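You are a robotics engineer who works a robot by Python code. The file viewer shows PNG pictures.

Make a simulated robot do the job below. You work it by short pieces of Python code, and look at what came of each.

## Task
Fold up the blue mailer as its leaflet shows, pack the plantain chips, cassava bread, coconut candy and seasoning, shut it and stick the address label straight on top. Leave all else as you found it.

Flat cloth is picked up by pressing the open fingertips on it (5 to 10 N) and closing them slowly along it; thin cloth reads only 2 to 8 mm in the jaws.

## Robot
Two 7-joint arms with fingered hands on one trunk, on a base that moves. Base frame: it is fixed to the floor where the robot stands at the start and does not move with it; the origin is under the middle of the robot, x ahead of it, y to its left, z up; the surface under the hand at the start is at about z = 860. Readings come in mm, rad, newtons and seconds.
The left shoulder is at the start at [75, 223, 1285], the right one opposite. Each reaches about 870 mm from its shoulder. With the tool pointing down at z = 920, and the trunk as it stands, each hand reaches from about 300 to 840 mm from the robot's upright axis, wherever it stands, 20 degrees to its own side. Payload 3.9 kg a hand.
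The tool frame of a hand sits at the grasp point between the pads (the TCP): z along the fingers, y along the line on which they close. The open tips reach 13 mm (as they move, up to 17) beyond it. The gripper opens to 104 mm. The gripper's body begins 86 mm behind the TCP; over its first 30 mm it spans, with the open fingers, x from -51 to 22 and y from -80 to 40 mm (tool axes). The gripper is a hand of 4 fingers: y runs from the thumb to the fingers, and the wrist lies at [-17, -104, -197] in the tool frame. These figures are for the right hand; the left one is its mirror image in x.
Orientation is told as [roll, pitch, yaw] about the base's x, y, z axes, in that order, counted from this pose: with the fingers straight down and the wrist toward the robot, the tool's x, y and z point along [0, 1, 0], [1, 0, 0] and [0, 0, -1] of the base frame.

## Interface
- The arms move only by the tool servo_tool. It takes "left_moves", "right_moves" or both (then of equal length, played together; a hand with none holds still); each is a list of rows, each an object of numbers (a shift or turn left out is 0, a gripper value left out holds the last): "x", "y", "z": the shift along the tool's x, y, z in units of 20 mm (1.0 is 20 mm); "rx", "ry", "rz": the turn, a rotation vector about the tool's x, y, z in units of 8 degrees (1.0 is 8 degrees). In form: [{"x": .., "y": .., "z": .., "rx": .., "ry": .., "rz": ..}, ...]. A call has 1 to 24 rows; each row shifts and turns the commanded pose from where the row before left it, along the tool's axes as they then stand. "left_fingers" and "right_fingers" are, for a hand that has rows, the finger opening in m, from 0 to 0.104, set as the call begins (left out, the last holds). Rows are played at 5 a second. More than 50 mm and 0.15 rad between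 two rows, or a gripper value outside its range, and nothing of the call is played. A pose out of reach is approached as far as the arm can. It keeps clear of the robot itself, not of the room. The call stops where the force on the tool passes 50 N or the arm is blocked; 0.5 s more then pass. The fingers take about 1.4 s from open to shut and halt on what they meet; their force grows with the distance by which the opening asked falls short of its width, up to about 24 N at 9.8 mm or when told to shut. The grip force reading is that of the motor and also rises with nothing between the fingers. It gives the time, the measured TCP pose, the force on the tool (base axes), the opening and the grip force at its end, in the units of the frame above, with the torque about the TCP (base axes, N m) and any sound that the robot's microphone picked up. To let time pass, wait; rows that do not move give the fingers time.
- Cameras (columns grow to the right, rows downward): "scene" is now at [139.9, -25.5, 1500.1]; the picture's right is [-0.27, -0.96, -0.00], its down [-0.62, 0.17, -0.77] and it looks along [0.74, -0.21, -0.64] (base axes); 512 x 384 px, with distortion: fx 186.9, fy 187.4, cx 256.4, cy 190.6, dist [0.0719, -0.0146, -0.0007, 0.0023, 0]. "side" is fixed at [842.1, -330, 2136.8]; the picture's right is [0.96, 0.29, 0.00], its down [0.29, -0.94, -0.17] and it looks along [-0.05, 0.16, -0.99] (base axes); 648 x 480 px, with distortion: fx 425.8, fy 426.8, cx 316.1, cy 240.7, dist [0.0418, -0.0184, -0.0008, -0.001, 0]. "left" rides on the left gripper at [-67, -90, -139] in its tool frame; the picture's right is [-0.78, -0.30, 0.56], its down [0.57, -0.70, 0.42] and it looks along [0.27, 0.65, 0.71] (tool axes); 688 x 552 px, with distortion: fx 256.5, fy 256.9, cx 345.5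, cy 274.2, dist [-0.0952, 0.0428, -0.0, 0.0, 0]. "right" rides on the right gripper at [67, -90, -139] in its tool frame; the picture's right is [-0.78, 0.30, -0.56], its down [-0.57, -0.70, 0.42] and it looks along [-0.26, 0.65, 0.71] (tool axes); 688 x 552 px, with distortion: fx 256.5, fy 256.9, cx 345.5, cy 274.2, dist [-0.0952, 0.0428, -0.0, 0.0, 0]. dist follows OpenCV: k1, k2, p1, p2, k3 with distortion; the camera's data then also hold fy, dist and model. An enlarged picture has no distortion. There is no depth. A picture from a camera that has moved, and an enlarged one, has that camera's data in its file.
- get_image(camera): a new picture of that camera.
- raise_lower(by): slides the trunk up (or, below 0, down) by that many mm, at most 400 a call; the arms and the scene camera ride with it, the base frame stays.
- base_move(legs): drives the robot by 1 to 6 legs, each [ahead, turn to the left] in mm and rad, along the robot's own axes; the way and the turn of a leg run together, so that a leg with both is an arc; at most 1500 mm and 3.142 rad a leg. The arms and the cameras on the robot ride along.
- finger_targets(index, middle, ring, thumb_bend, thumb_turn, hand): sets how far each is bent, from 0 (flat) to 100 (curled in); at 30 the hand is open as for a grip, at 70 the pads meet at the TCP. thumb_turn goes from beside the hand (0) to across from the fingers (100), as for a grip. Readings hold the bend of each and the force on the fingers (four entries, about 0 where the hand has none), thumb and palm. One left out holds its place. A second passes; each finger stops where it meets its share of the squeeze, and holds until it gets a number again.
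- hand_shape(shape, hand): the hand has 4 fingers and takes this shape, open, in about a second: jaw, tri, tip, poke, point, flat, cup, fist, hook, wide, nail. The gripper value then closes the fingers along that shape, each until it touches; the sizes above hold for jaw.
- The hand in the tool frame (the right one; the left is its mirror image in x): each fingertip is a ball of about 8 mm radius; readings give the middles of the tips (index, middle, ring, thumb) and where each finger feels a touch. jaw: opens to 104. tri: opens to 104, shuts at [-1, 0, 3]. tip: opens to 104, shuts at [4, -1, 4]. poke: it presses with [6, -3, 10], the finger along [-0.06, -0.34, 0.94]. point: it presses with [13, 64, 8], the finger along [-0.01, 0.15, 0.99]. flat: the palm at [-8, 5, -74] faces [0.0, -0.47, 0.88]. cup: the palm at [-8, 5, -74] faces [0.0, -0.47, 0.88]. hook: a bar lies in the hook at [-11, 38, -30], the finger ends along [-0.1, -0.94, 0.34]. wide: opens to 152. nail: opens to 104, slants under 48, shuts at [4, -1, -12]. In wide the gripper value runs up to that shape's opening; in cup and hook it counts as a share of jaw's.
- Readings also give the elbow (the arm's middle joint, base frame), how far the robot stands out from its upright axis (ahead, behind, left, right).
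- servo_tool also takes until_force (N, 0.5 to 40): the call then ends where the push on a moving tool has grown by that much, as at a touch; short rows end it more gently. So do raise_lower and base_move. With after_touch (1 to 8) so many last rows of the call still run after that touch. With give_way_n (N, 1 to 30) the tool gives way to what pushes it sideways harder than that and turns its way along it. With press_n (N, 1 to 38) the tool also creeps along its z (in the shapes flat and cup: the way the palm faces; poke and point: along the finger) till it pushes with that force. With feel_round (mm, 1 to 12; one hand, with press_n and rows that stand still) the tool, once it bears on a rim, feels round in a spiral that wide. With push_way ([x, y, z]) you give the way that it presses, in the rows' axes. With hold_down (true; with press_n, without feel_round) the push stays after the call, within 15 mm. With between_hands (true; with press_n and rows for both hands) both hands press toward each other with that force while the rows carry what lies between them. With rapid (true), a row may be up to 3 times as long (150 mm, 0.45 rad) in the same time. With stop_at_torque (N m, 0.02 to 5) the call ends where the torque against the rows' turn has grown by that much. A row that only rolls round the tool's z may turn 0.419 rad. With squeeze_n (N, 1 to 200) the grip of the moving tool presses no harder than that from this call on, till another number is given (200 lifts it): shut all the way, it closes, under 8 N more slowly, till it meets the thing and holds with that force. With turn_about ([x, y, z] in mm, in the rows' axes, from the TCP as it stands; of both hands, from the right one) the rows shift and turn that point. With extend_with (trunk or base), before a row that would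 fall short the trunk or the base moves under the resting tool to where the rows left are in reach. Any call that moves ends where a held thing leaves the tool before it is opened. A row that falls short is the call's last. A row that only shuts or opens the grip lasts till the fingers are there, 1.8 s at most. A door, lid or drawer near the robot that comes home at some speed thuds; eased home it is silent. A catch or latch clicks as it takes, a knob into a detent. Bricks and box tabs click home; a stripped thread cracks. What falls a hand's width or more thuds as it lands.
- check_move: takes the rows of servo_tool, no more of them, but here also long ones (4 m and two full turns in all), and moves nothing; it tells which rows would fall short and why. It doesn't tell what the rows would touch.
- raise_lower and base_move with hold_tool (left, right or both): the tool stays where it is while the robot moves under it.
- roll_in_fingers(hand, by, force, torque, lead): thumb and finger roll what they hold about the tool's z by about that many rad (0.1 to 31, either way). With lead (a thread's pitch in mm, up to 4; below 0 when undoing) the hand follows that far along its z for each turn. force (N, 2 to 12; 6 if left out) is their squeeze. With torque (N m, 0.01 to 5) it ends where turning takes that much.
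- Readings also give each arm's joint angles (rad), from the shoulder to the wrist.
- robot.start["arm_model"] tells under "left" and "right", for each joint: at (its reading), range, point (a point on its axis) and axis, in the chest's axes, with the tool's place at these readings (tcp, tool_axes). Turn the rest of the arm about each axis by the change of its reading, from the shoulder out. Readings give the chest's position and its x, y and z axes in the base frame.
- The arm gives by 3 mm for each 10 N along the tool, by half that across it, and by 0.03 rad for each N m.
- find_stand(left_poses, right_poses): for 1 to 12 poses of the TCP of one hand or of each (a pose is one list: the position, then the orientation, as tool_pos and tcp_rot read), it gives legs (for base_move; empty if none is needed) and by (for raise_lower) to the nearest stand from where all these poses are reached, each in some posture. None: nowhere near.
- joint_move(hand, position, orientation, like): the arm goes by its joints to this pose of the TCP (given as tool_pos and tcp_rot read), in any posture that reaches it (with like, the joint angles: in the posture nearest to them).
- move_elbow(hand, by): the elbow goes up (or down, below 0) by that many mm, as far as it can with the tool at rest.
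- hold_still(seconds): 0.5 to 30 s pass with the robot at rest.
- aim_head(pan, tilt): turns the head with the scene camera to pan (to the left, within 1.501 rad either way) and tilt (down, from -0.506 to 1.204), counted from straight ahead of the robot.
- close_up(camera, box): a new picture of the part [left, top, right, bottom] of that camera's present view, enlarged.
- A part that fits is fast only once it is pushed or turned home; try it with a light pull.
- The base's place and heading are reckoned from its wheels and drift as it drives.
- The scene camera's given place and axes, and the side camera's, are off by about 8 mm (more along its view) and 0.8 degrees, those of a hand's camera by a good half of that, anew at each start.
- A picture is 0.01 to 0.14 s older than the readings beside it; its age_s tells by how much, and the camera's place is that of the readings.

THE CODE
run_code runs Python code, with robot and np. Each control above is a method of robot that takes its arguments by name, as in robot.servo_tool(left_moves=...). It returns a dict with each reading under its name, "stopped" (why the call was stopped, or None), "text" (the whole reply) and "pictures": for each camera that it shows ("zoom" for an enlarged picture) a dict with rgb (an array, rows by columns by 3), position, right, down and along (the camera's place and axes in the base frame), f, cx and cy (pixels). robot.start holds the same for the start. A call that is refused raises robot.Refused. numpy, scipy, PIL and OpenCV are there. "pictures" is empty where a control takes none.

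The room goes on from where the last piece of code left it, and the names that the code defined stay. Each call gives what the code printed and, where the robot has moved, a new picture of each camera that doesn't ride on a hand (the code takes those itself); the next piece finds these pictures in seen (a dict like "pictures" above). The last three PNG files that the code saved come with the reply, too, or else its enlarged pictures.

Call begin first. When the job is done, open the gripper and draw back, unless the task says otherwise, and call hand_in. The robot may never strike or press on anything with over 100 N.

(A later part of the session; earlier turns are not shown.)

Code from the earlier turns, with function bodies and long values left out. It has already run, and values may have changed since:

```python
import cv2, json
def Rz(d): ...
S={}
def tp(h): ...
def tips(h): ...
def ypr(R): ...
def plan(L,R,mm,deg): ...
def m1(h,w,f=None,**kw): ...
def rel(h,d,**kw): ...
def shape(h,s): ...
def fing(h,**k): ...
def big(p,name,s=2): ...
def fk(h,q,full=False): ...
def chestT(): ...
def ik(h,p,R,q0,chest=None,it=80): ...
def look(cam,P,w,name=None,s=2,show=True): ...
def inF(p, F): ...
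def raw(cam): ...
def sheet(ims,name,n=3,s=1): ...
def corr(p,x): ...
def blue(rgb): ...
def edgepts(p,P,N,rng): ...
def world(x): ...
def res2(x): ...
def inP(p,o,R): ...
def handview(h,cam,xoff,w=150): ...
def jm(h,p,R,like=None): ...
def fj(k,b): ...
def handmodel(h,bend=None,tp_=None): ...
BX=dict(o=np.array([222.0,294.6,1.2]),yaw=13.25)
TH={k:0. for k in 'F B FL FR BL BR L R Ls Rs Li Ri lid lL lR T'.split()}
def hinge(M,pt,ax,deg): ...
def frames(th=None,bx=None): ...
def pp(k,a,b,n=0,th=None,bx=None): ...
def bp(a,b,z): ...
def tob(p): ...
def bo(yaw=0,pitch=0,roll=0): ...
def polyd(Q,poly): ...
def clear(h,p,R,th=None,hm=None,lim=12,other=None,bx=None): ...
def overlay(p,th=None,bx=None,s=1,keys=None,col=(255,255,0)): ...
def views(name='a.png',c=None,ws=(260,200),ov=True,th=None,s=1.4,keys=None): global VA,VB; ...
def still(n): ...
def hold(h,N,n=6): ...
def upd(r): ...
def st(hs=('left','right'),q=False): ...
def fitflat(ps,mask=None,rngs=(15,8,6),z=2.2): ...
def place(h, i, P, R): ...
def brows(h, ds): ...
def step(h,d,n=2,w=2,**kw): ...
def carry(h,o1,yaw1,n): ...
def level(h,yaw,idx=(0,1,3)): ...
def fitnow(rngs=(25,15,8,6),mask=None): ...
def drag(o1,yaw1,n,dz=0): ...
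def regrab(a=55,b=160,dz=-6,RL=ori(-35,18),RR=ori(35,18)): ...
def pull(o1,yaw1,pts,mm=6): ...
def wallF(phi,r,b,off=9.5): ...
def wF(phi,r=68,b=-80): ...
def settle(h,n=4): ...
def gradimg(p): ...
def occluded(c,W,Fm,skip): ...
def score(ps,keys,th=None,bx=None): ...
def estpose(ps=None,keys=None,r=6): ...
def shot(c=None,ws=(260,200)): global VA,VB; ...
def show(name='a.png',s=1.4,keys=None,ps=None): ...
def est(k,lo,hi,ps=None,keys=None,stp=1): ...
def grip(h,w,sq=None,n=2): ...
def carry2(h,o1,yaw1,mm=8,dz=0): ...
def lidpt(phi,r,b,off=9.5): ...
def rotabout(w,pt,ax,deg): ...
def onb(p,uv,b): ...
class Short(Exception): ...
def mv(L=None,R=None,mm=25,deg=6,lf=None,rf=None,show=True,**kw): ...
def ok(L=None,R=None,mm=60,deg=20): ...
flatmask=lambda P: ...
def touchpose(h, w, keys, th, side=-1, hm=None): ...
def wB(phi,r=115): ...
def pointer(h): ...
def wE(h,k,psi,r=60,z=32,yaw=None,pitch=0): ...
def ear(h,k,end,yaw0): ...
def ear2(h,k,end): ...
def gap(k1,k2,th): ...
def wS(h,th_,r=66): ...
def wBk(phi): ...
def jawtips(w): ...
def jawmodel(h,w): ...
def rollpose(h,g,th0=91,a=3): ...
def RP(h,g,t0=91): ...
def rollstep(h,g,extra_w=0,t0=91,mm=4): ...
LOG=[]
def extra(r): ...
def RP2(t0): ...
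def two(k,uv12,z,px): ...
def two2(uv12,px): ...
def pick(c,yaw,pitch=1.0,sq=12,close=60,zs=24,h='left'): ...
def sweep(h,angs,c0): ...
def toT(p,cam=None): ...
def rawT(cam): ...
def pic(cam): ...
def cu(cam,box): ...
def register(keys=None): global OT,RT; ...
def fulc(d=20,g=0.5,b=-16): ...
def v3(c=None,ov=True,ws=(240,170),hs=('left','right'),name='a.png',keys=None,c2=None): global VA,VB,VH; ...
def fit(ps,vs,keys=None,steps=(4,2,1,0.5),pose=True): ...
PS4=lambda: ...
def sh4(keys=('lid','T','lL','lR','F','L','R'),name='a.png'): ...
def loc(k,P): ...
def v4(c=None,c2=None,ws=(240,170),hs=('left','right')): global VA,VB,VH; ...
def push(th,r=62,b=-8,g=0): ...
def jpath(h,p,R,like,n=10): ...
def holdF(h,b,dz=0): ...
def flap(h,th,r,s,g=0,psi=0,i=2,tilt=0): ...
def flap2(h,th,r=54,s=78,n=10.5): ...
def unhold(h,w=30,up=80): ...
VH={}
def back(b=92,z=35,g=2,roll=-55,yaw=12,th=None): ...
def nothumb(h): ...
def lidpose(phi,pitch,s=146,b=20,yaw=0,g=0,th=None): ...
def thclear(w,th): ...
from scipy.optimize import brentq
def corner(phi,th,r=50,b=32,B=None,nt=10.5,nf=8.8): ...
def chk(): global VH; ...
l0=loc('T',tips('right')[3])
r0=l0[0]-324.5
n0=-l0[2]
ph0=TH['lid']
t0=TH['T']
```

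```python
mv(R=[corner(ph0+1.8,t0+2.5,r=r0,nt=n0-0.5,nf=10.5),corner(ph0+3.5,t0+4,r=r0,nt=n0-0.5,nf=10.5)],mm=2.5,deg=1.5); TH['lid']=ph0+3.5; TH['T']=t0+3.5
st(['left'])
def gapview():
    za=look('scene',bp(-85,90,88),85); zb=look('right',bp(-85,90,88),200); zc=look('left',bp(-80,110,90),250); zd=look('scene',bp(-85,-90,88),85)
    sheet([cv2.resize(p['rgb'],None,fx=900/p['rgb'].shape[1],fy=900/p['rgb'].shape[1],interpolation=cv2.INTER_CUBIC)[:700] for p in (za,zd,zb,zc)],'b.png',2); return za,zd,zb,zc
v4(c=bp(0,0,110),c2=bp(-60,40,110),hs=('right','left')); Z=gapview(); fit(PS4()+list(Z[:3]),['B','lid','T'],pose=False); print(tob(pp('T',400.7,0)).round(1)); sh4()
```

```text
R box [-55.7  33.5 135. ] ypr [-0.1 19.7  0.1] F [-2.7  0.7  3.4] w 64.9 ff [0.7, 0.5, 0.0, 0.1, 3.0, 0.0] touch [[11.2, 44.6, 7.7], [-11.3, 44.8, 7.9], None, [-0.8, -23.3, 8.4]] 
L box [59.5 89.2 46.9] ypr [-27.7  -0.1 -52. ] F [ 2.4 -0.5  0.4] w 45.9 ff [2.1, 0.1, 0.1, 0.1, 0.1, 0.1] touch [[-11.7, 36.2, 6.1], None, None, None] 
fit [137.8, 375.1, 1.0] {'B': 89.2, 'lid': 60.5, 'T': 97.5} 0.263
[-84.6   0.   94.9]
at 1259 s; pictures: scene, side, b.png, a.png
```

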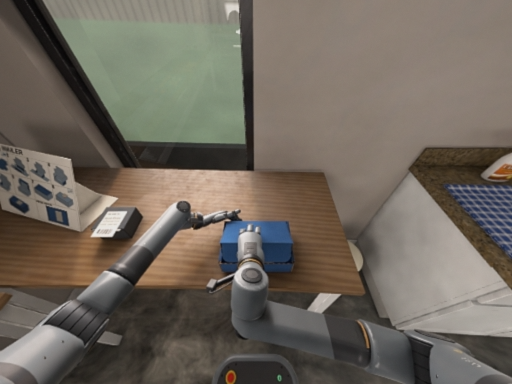

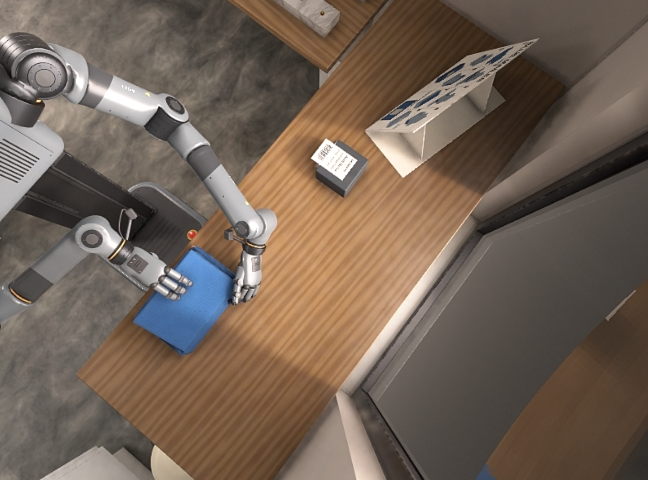

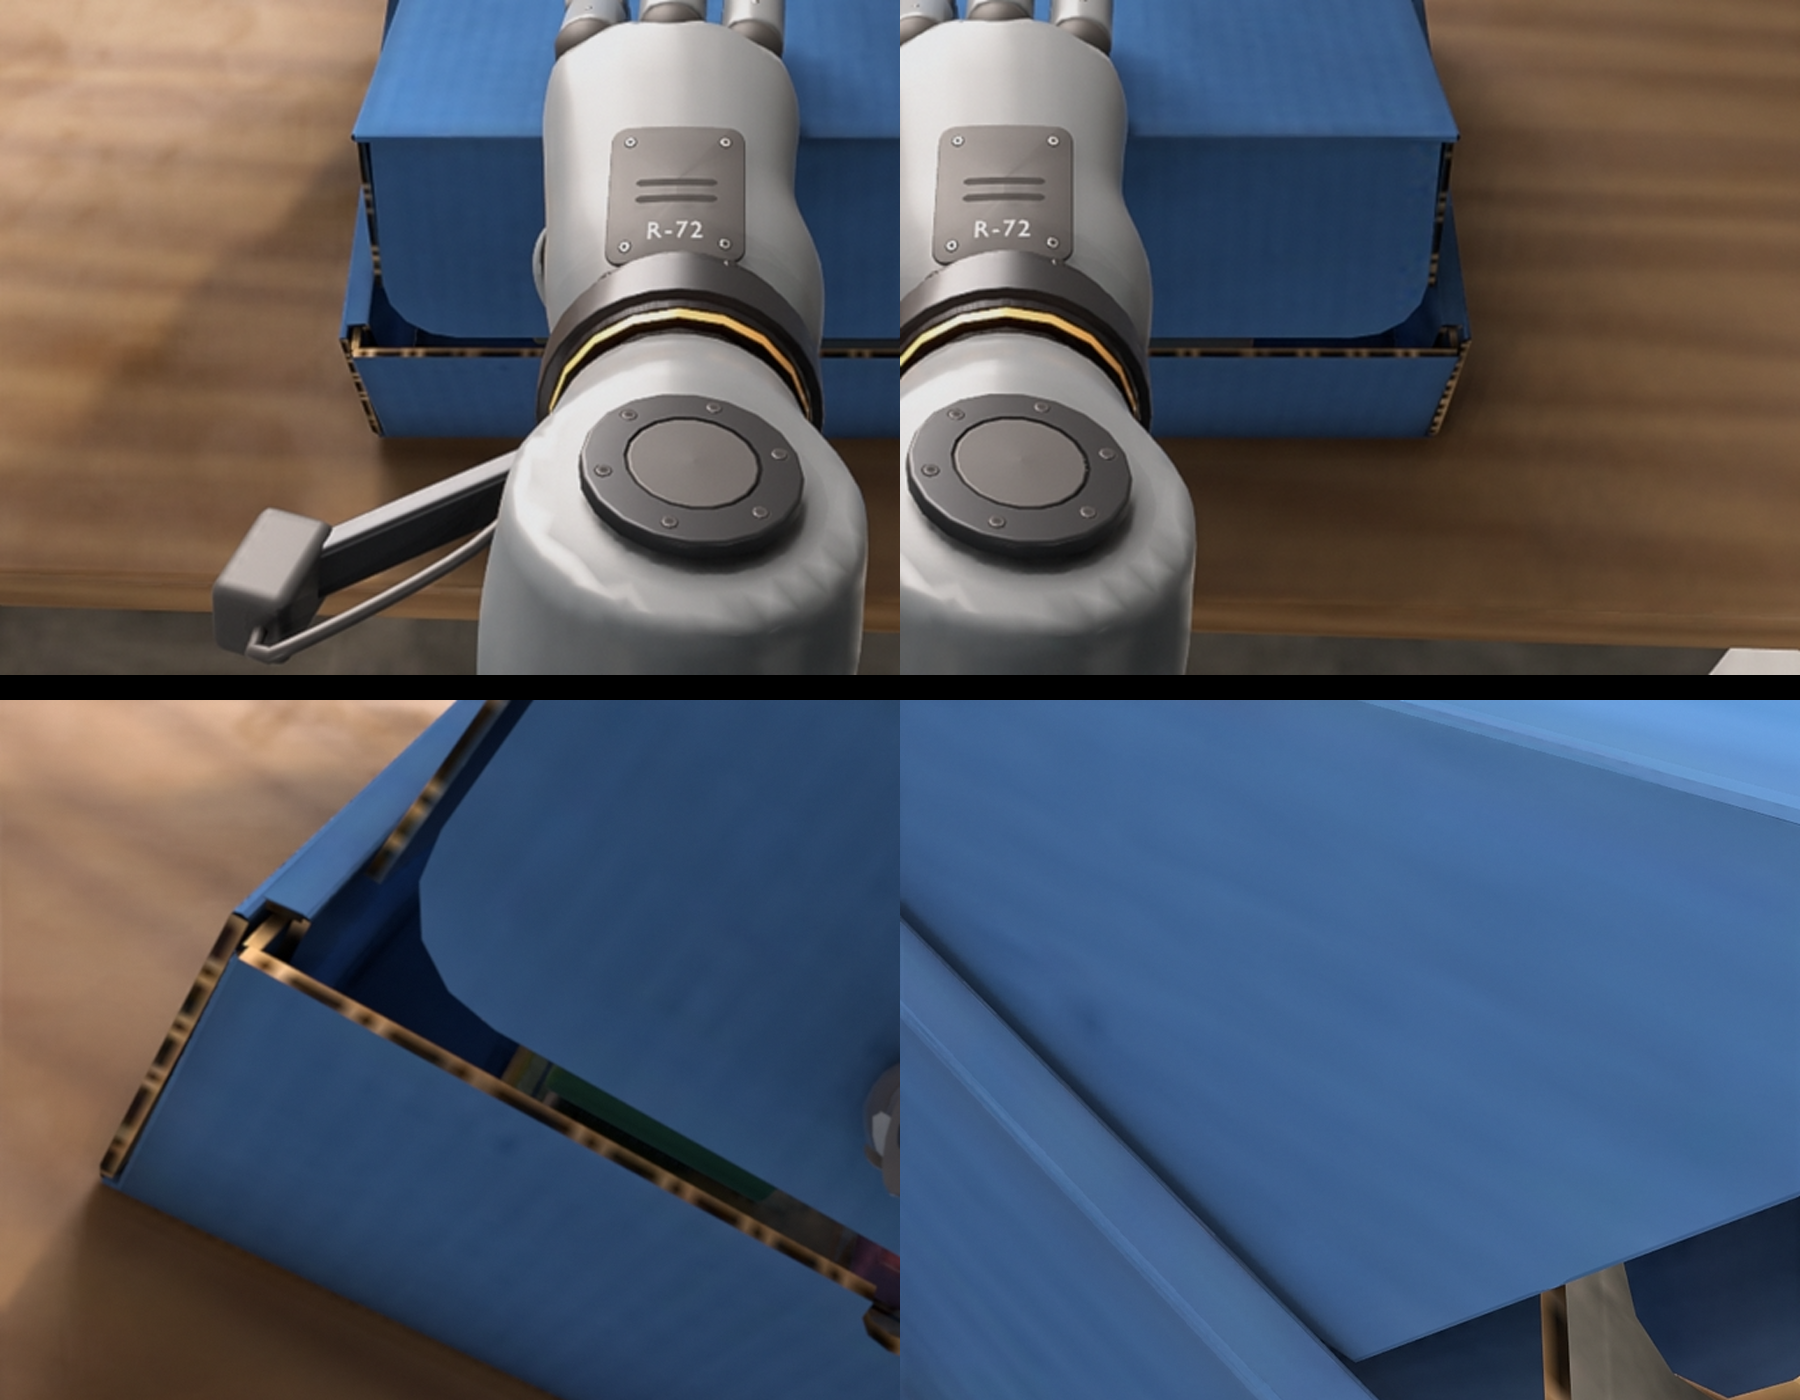

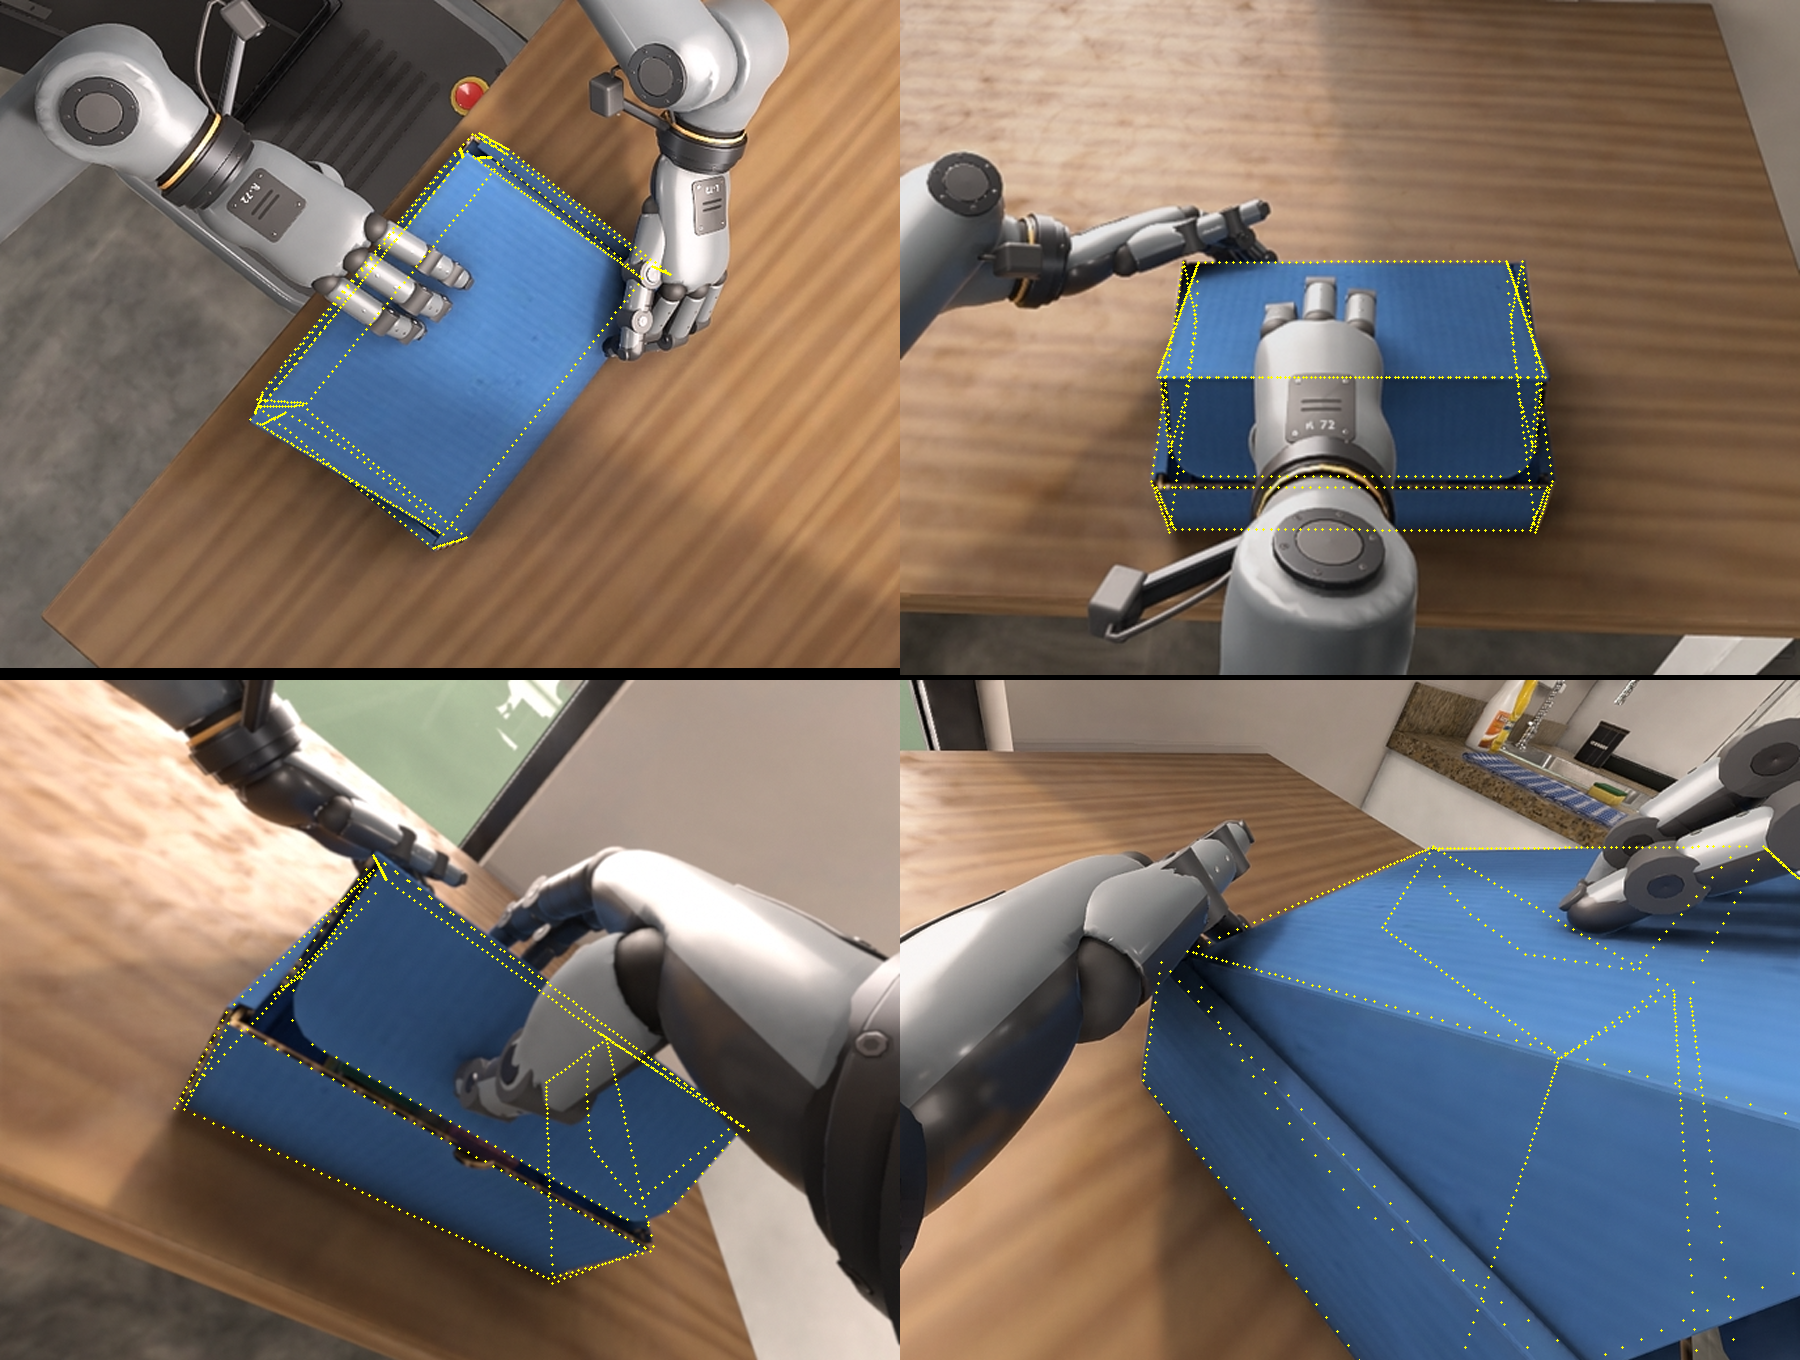

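```python
def cur():
    l0=loc('T',tips('right')[3]); return l0[0]-324.5,-l0[2],TH['lid'],TH['T'],-loc('lid',tips('right'))[:3,2].max()
r0,n0,ph0,t0,nf0=cur(); print(r0,n0,ph0,t0,nf0)
def go(ws):
    for w in ws:
        try: mv(R=w,mm=2.5,deg=1.5,show=False)
        except Short:
            if 'left the tool' not in LOG[-1]: raise
            mv(R=w,mm=2.5,deg=1.5,show=False)
    st()
go([corner(ph0+1.3,t0+4.5,r=r0,nt=n0,nf=nf0)]); TH['lid']=ph0+1.3; TH['T']=t0+4
v4(c=bp(0,0,110),c2=bp(-60,40,110),hs=('right','left')); Z=gapview(); fit(PS4()+list(Z[:3]),['B','lid','T'],pose=False); print(tob(pp('T',400.7,0)).round(1))
```

```text
50.182750609328934 7.725575651202376 60.5 97.5 10.126446223003622
L box [59.1 91.  47.3] ypr [-27.7  -0.1 -52. ] F [ 1.8 -0.4 -0.4] w 46.6 ff [2.3, 0.1, 0.1, 0.0, 0.0, 0.1] touch [[-11.9, 36.1, 6.9], None, None, None] 
R box [-54.5  31.7 129.7] ypr [-0.1 21.   0.1] F [-3.2  0.7  1.7] w 64.4 ff [0.1, 0.5, 0.0, 0.0, 3.3, 0.0] touch [None, [-11.1, 45.1, 8.7], None, [-0.7, -21.1, 8.0]] 
fit [137.8, 375.1, 1.0] {'B': 89.6, 'lid': 61.5, 'T': 100.5} 0.262
[-81.5   0.   89.5]
at 1260 s; pictures: scene, side, b.png
```

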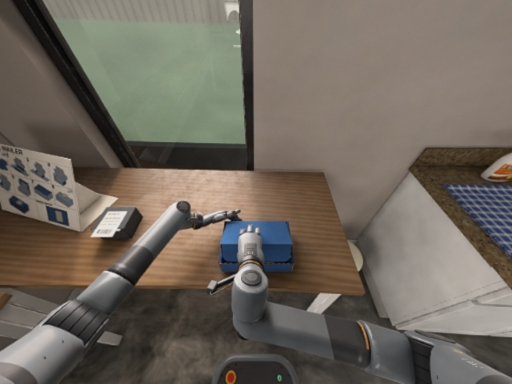

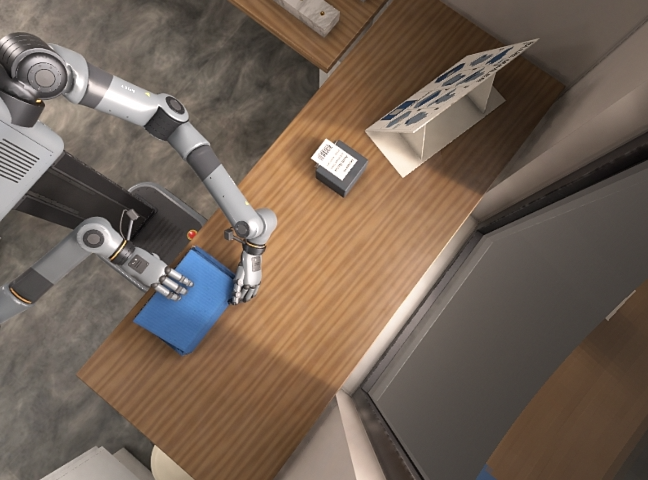

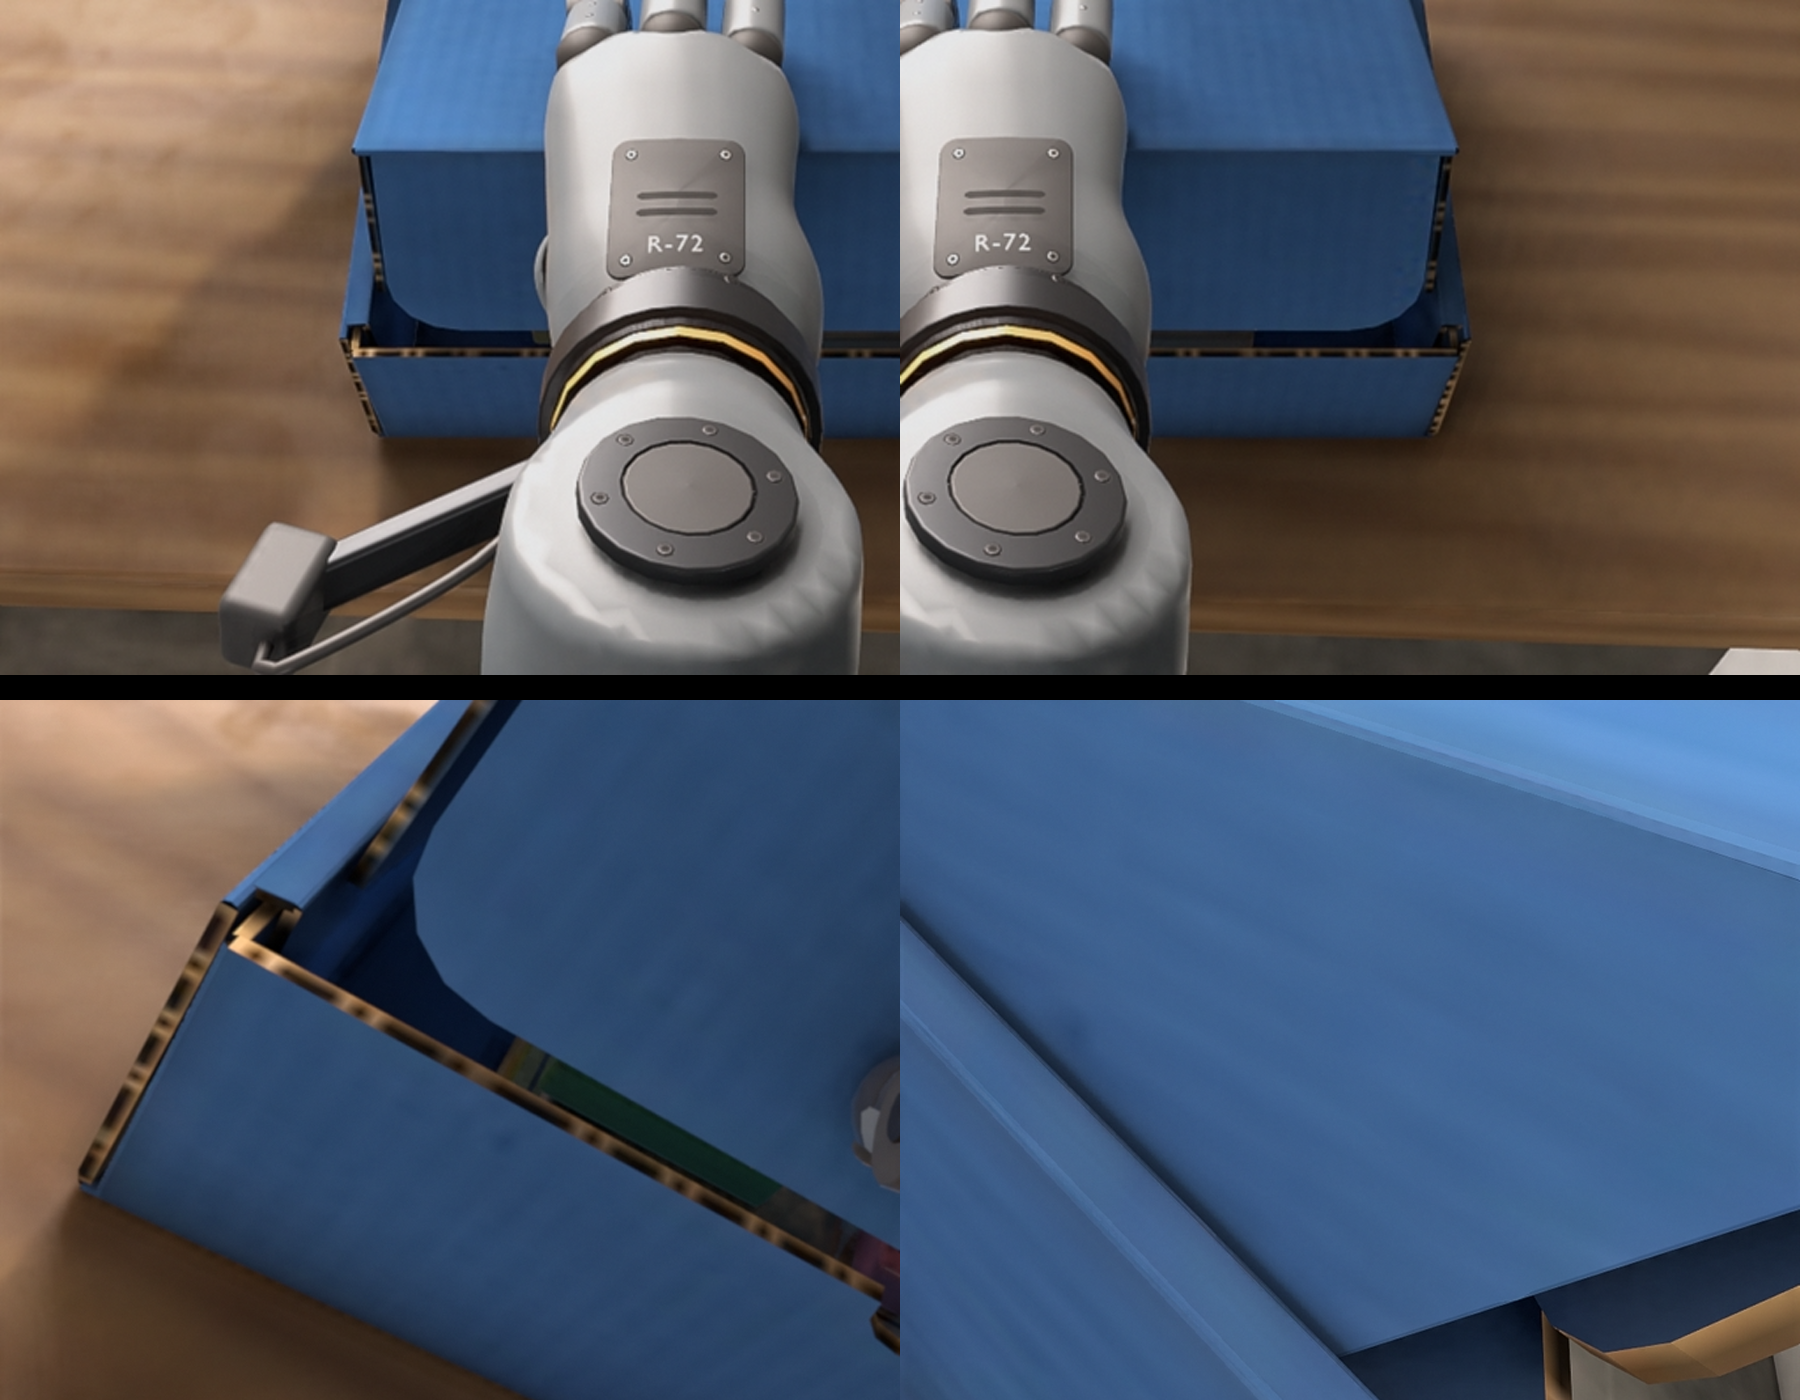

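```python
r0,n0,ph0,t0,nf0=cur(); print(r0,n0,ph0,t0,nf0)
w=corner(ph0+7,t0-1.5,r=r0-2,nt=n0,nf=nf0-0.5); print(clear('right',*w,th={'lid':ph0+7,'T':t0-1.5}))
go([corner(ph0+2.5,t0,r=r0,nt=n0,nf=nf0),corner(ph0+5,t0-0.5,r=r0-1,nt=n0,nf=nf0-0.5),w]); TH['lid']=ph0+7; TH['T']=t0-1.5
v4(c=bp(0,0,110),c2=bp(-60,40,110),hs=('right','left')); Z=gapview(); fit(PS4()+list(Z[:3]),['B','lid','T'],pose=False); print(tob(pp('T',400.7,0)).round(1))
```

```text
50.020527467732165 6.080879765908641 61.55 100.5 9.637805472229976
F:th3 6, lid:mid3 -0, T:th3 -3
  >> stopped in row 3 (right hand): the held thing left the tool; the commanded pose is now the measured one
R box [-53.5  33.3 126.9] ypr [-0.3 21.8  0.1] F [-2.7 -1.3  2.5] w 64.2 ff [0.2, 0.2, 0.0, 0.0, 2.9, 0.1] touch [None, None, None, [0.2, -22.8, 8.4]] q [0.28, 0.46, -1.3, 1.95, -0.64, -1.42, 1.48] elb [-182.   58.  248.]
L box [57.9 89.  46.2] ypr [-28.   -0.1 -52. ] F [0.2 0.3 0. ] w 43.4 ff [0.0, 0.7, 0.1, 0.0, 0.1, 0.0] touch [None, [8.8, 31.1, 8.1], None, None] 
R box [-58.1  35.2 114.1] ypr [ 0.  25.7 -0.1] F [-2.4 -0.7  1.6] w 63.7 ff [1.2, 0.9, 0.0, 0.0, 2.3, 0.0] touch [[10.4, 45.3, 8.4], [-11.3, 46.1, 9.4], None, [2.3, -22.0, 7.4]] 
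fit [137.8, 375.1, 1.0] {'B': 88.5, 'lid': 70.0, 'T': 102.5} 0.289
[-76.6   0.   67.7]
at 1264 s; pictures: scene, side, b.png
```

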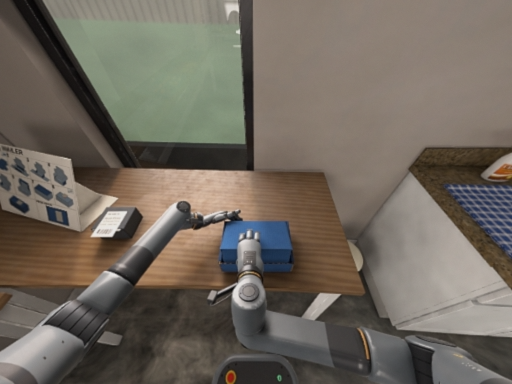

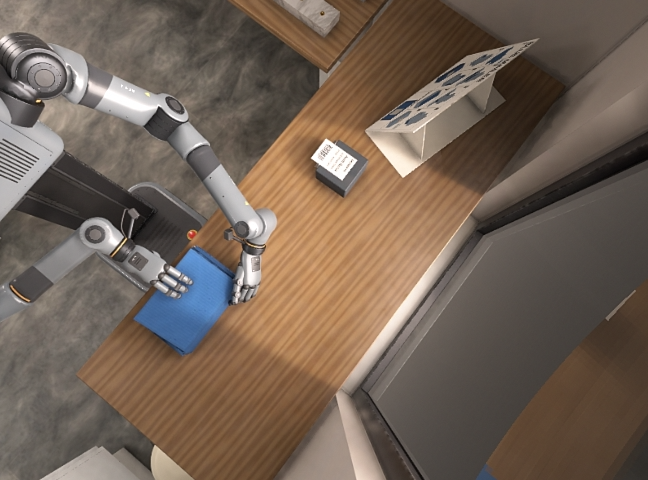

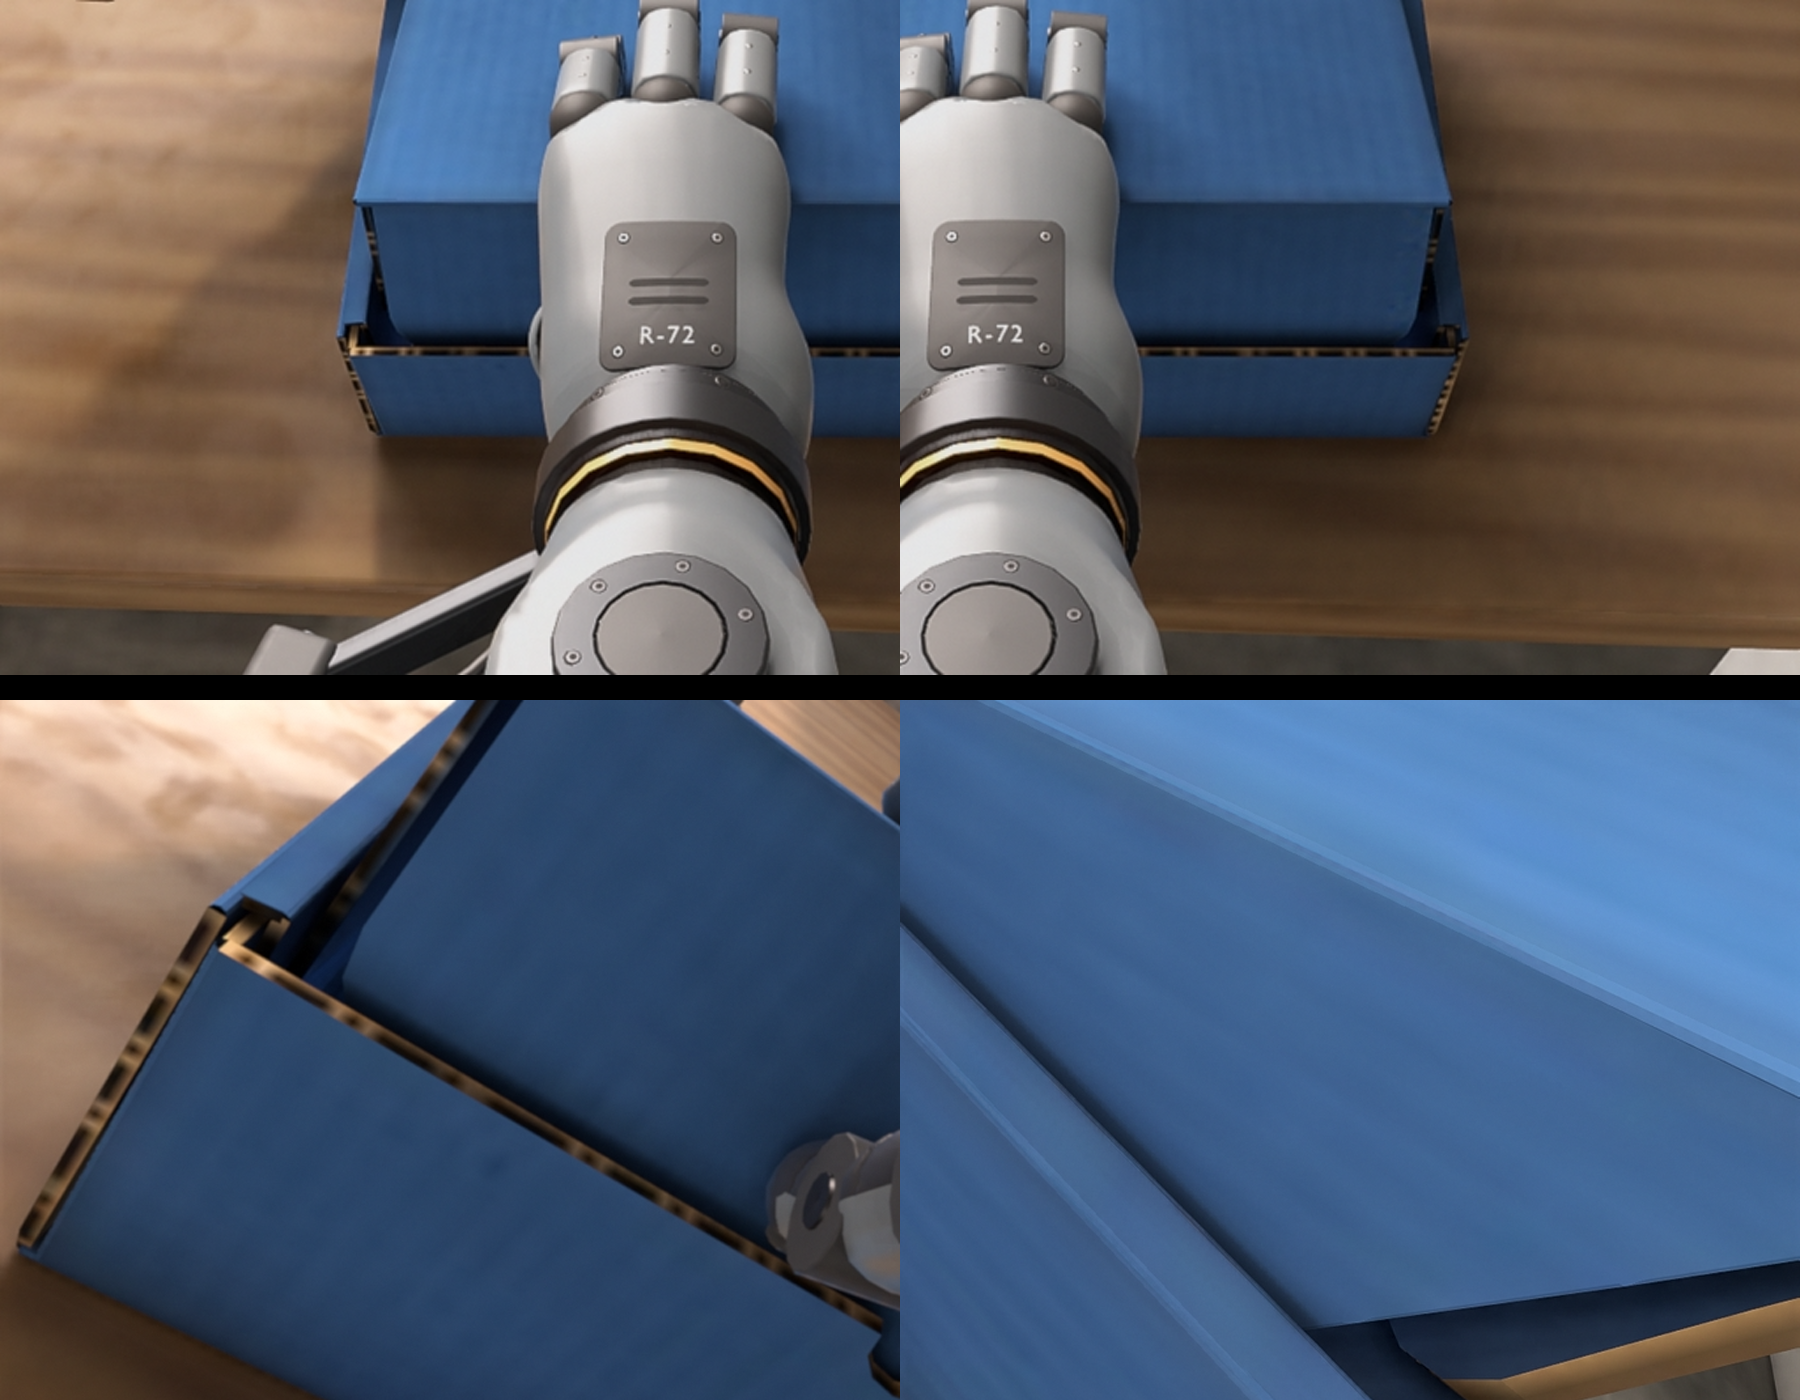

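```python
ft=tips('right')[:2].mean(0); w=rotabout(tp('right'),ft,Rz(BX['yaw'])@[0,1,0],9); print(ypr(w[1])); go([w])
fing('right',thumb_bend=10); settle('right'); st(['right']); print(tob(tips('right')).round(1).tolist())
s0=loc('lid',tips('right'))[1][0]-165; print(s0)
go([lidpose(p,17+(p-70)*0.1,s=s0+(p-70)*0.6,b=20)[0] for p in (74,79,84)])
print(tob(tips('right')).round(1).tolist())
r=rel('right',[0,0,-30],mm=2,until_force=6)
print(tob(tips('right')).round(1).tolist())
TH['lid']=90; TH['T']=88; TH['B']=89
v4(c=bp(0,0,70),c2=bp(-60,40,80),hs=('right','left')); fit(PS4(),['B','lid','F'],keys=['F','L','R','B','lid','Ls','Rs'])
sheet([cv2.resize(p['rgb'],None,fx=900/p['rgb'].shape[1],fy=900/p['rgb'].shape[1],interpolation=cv2.INTER_CUBIC)[:680] for p in PS4()],'a.png',2)
```

```text
[ 1.  16.7 -0.1]
  >> stopped in row 6 (right hand): the held thing left the tool; the commanded pose is now the measured one
R box [-59.5  33.5 120.6] ypr [ 0.1 16.3  0.1] F [1.4 0.6 2.1] w 61.8 ff [1.3, 0.5, 0.1, 0.1, 0.0, 0.0] touch [[10.7, 46.4, 9.0], [-11.2, 47.0, 10.3], None, None] q [0.26, 0.44, -1.26, 1.97, -0.55, -1.44, 1.42] elb [-183.   64.  243.]
L box [58.7 89.3 47.1] ypr [-28.   -0.1 -52. ] F [ 0.6  0.1 -0.3] w 45.3 ff [0.2, 0.0, 0.0, 0.0, 0.0, 0.0]  
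R box [-60.6  36.5 121.8] ypr [-0.1 17.   0.2] F [ 0.3 -0.2 -0.4] w 62.2 ff [0.1, 0.1, 0.0, 0.0, 0.0, 0.0]  
R box [-60.5  36.5 121.7] ypr [ 0.1 17.   0.2] F [-0.  -0.5  0.3] w 111.6 ff [0.0, 0.1, 0.0, 0.0, 0.0, 0.0]  
[[-9.9, 47.5, 133.1], [-10.6, 26.1, 132.8], [-13.1, 2.6, 136.1], [-134.2, 38.2, 105.3]]
105.31620596934721
L box [58.6 89.3 47.1] ypr [-28.   -0.1 -52. ] F [-1.1 -0.6  0.2] w 45.3 ff [0.2, 0.0, 0.0, 0.0, 0.0, 0.0]  
R box [-76.6  30.2  96.3] ypr [ 0.1 18.3  0.5] F [1.  0.1 1.2] w 108.4 ff [0.7, 1.2, 0.0, 0.0, 0.1, 0.0] touch [[11.8, 44.1, 11.5], [-12.2, 49.7, 12.8], None, None] 
[[-29.2, 41.0, 107.0], [-29.1, 19.9, 107.9], [-29.5, -3.8, 111.6], [-149.9, 31.9, 78.2]]
  >> stopped in row 13 (right hand): touch
R box [-77.4  30.1  79.3] ypr [-0.1 19.1  0.3] F [-0.1 -0.5  5. ] w 110.2 ff [0.1, 5.6, 0.1, 0.0, 0.1, 0.0] touch [None, [-12.0, 50.3, 14.5], None, None] 
[[-28.6, 41.1, 90.6], [-28.2, 18.6, 89.3], [-30.7, -3.9, 95.5], [-150.5, 32.0, 60.1]]
fit [138.8, 375.6, 1.1] {'B': 90.9, 'lid': 90.3, 'F': 88.0} 0.509
at 1276 s; pictures: scene, side, a.png
```

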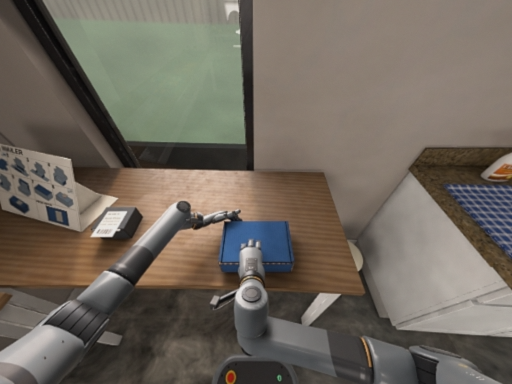

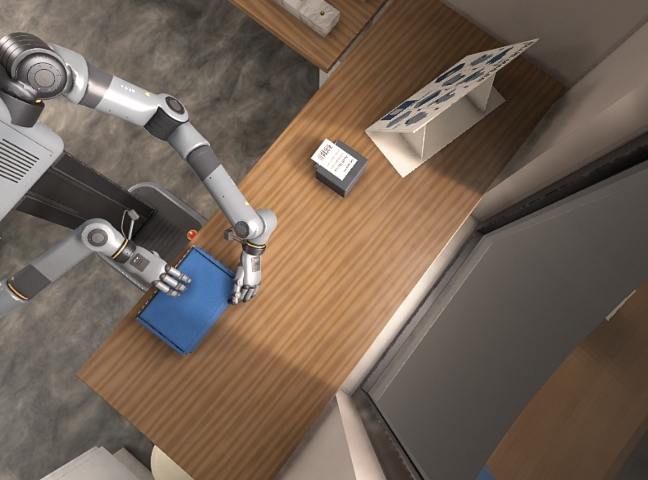

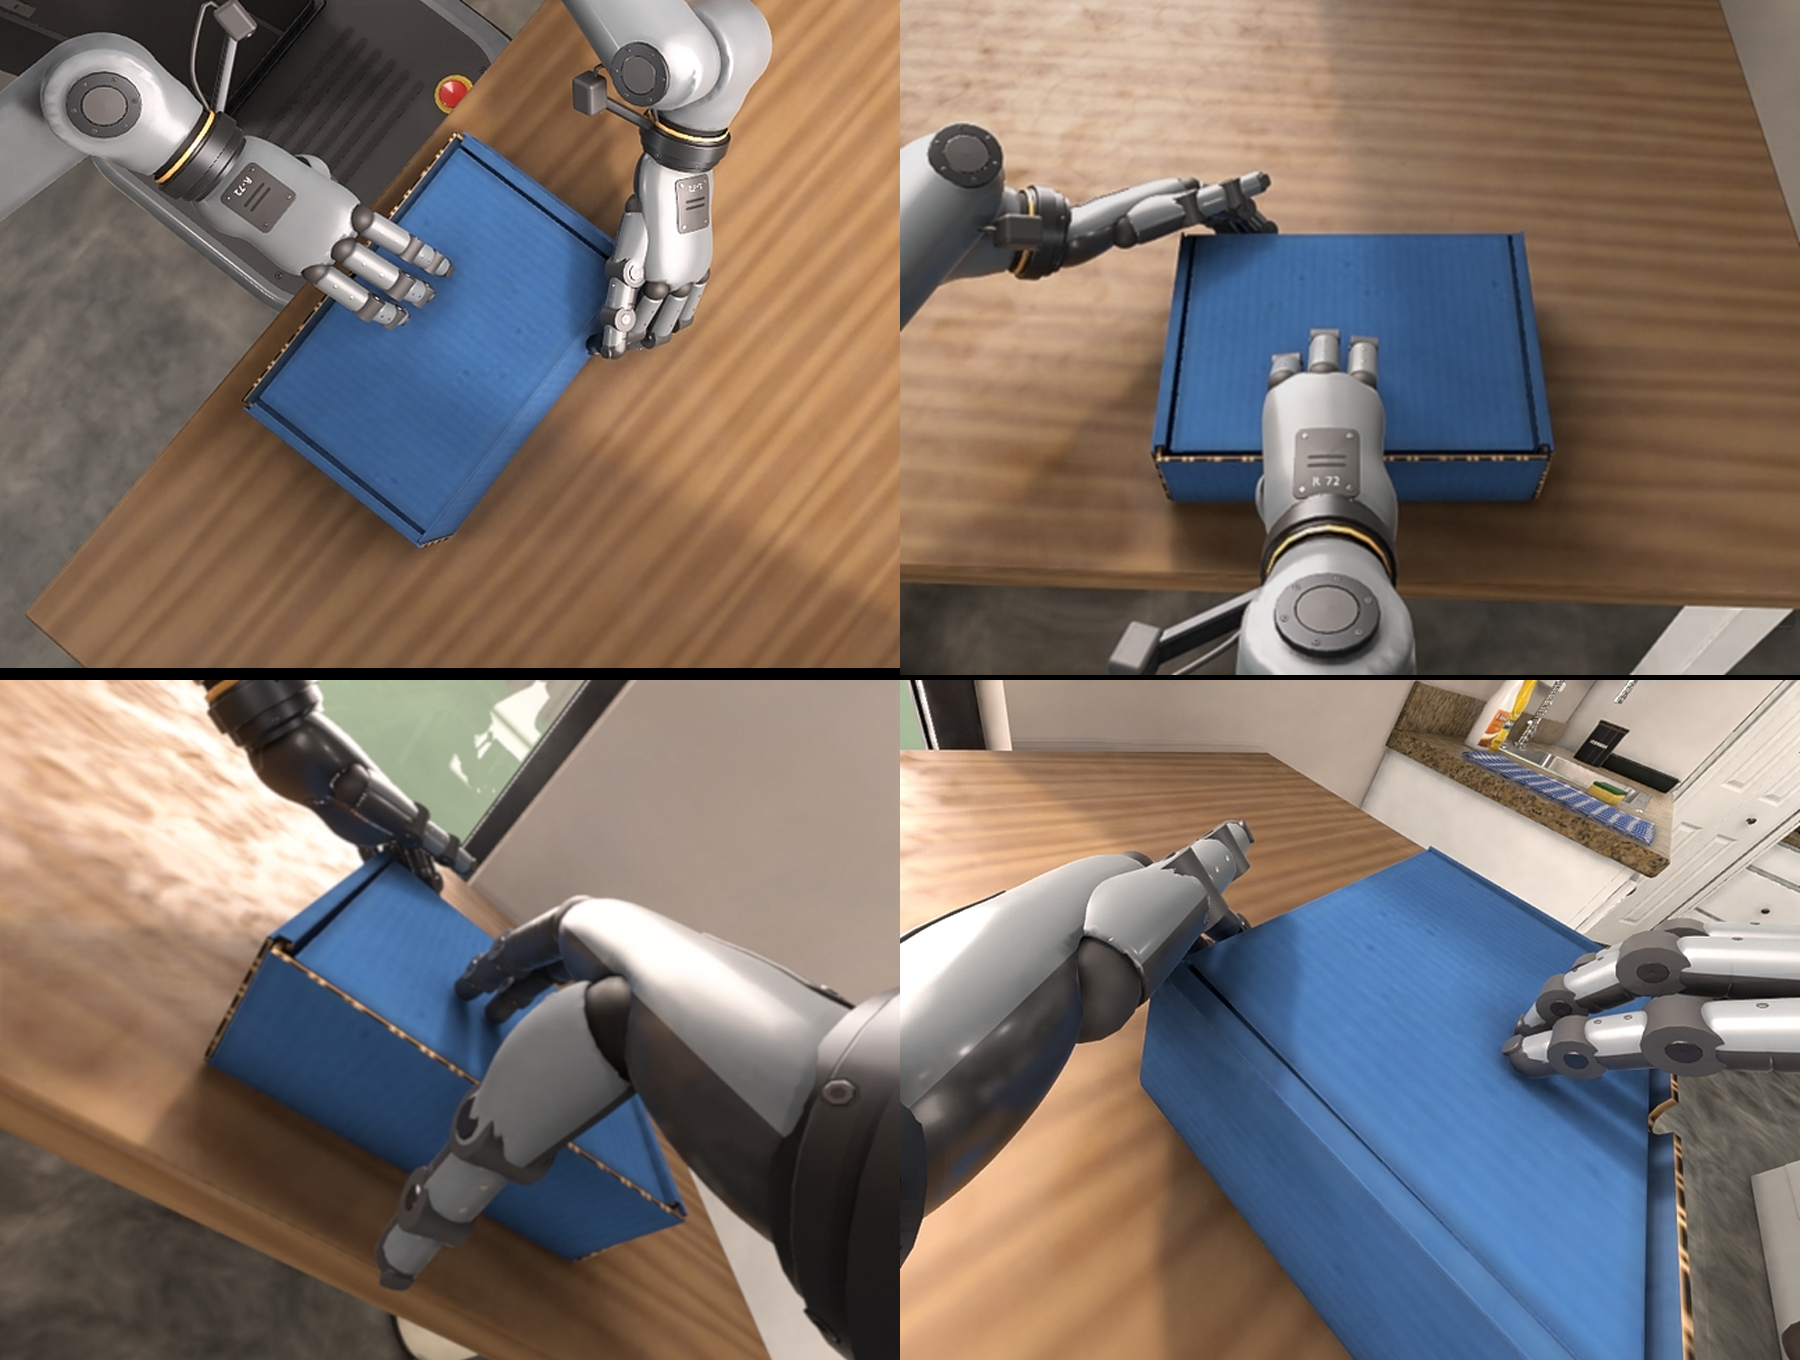

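```python
rel('right',[0,0,12],mm=2); rel('right',[0,0,50],mm=10)
p,R=tp('left'); mv(L=[(p+[14,10,8],R),(p+[15,120,60],R)],mm=12)
WR=[(bp(-50,-100,160),bo(15,18)),(bp(-10,-260,150),bo(35,18))]; ok(R=WR); 
try: mv(R=WR)
except Short: pass
st(['right'],True)
upd(robot.hold_still(seconds=5))
v4(c=bp(0,0,70),c2=bp(-20,0,70),hs=('right','left')); fit(PS4(),['B','lid','F'],keys=['F','L','R','B','lid','Ls','Rs'])
sheet([cv2.resize(p['rgb'],None,fx=900/p['rgb'].shape[1],fy=900/p['rgb'].shape[1],interpolation=cv2.INTER_CUBIC)[:680] for p in PS4()],'a.png',2)
```

```text
R box [-77.1  29.7  89.4] ypr [-0.2 18.3  0.2] F [-0.7 -1.   0.7] w 110.9 ff [0.0, 0.0, 0.0, 0.1, 0.0, 0.1]  
R box [-78.1  30.9 138.7] ypr [-0.2 18.3  0.2] F [ 0.1  0.3 -0.1] w 110.8 ff [0.1, 0.0, 0.0, 0.0, 0.0, 0.0]  
L box [ 75.4 208.5 107.3] ypr [-28.1  -0.1 -52. ] F [ 0.4 -0.2  0. ] w 45.4 ff [0.0, 0.0, 0.0, 0.0, 0.0, 0.1]  
CHK every row is in reach | right fingertips at the last pose, as now bent (base frame): [[452.0, -617.0, 1021.0], [458.0, -638.0, 1022.0], [463.0, -661.0, 1024.0], [337.0, -659.0, 992.0]]
R box [  -9.2 -261.   149.6] ypr [35.2 17.7  0.2] F [-0.3 -0.3  0.8] w 110.8 ff [0.1, 0.0, 0.0, 0.0, 0.1, 0.0]  
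R box [  -9.2 -261.   149.6] ypr [35.2 17.7  0.2] F [-0.3 -0.3  0.8] w 110.8 ff [0.1, 0.0, 0.0, 0.0, 0.1, 0.0]  q [-0.05, 1.5, -0.69, 2.0, -0.24, 0.04, 1.36] elb [-256. -130.  463.]
fit [138.8, 375.1, 1.1] {'B': 90.9, 'lid': 90.3, 'F': 88.0} 0.665
at 1290 s; pictures: scene, side, a.png
```

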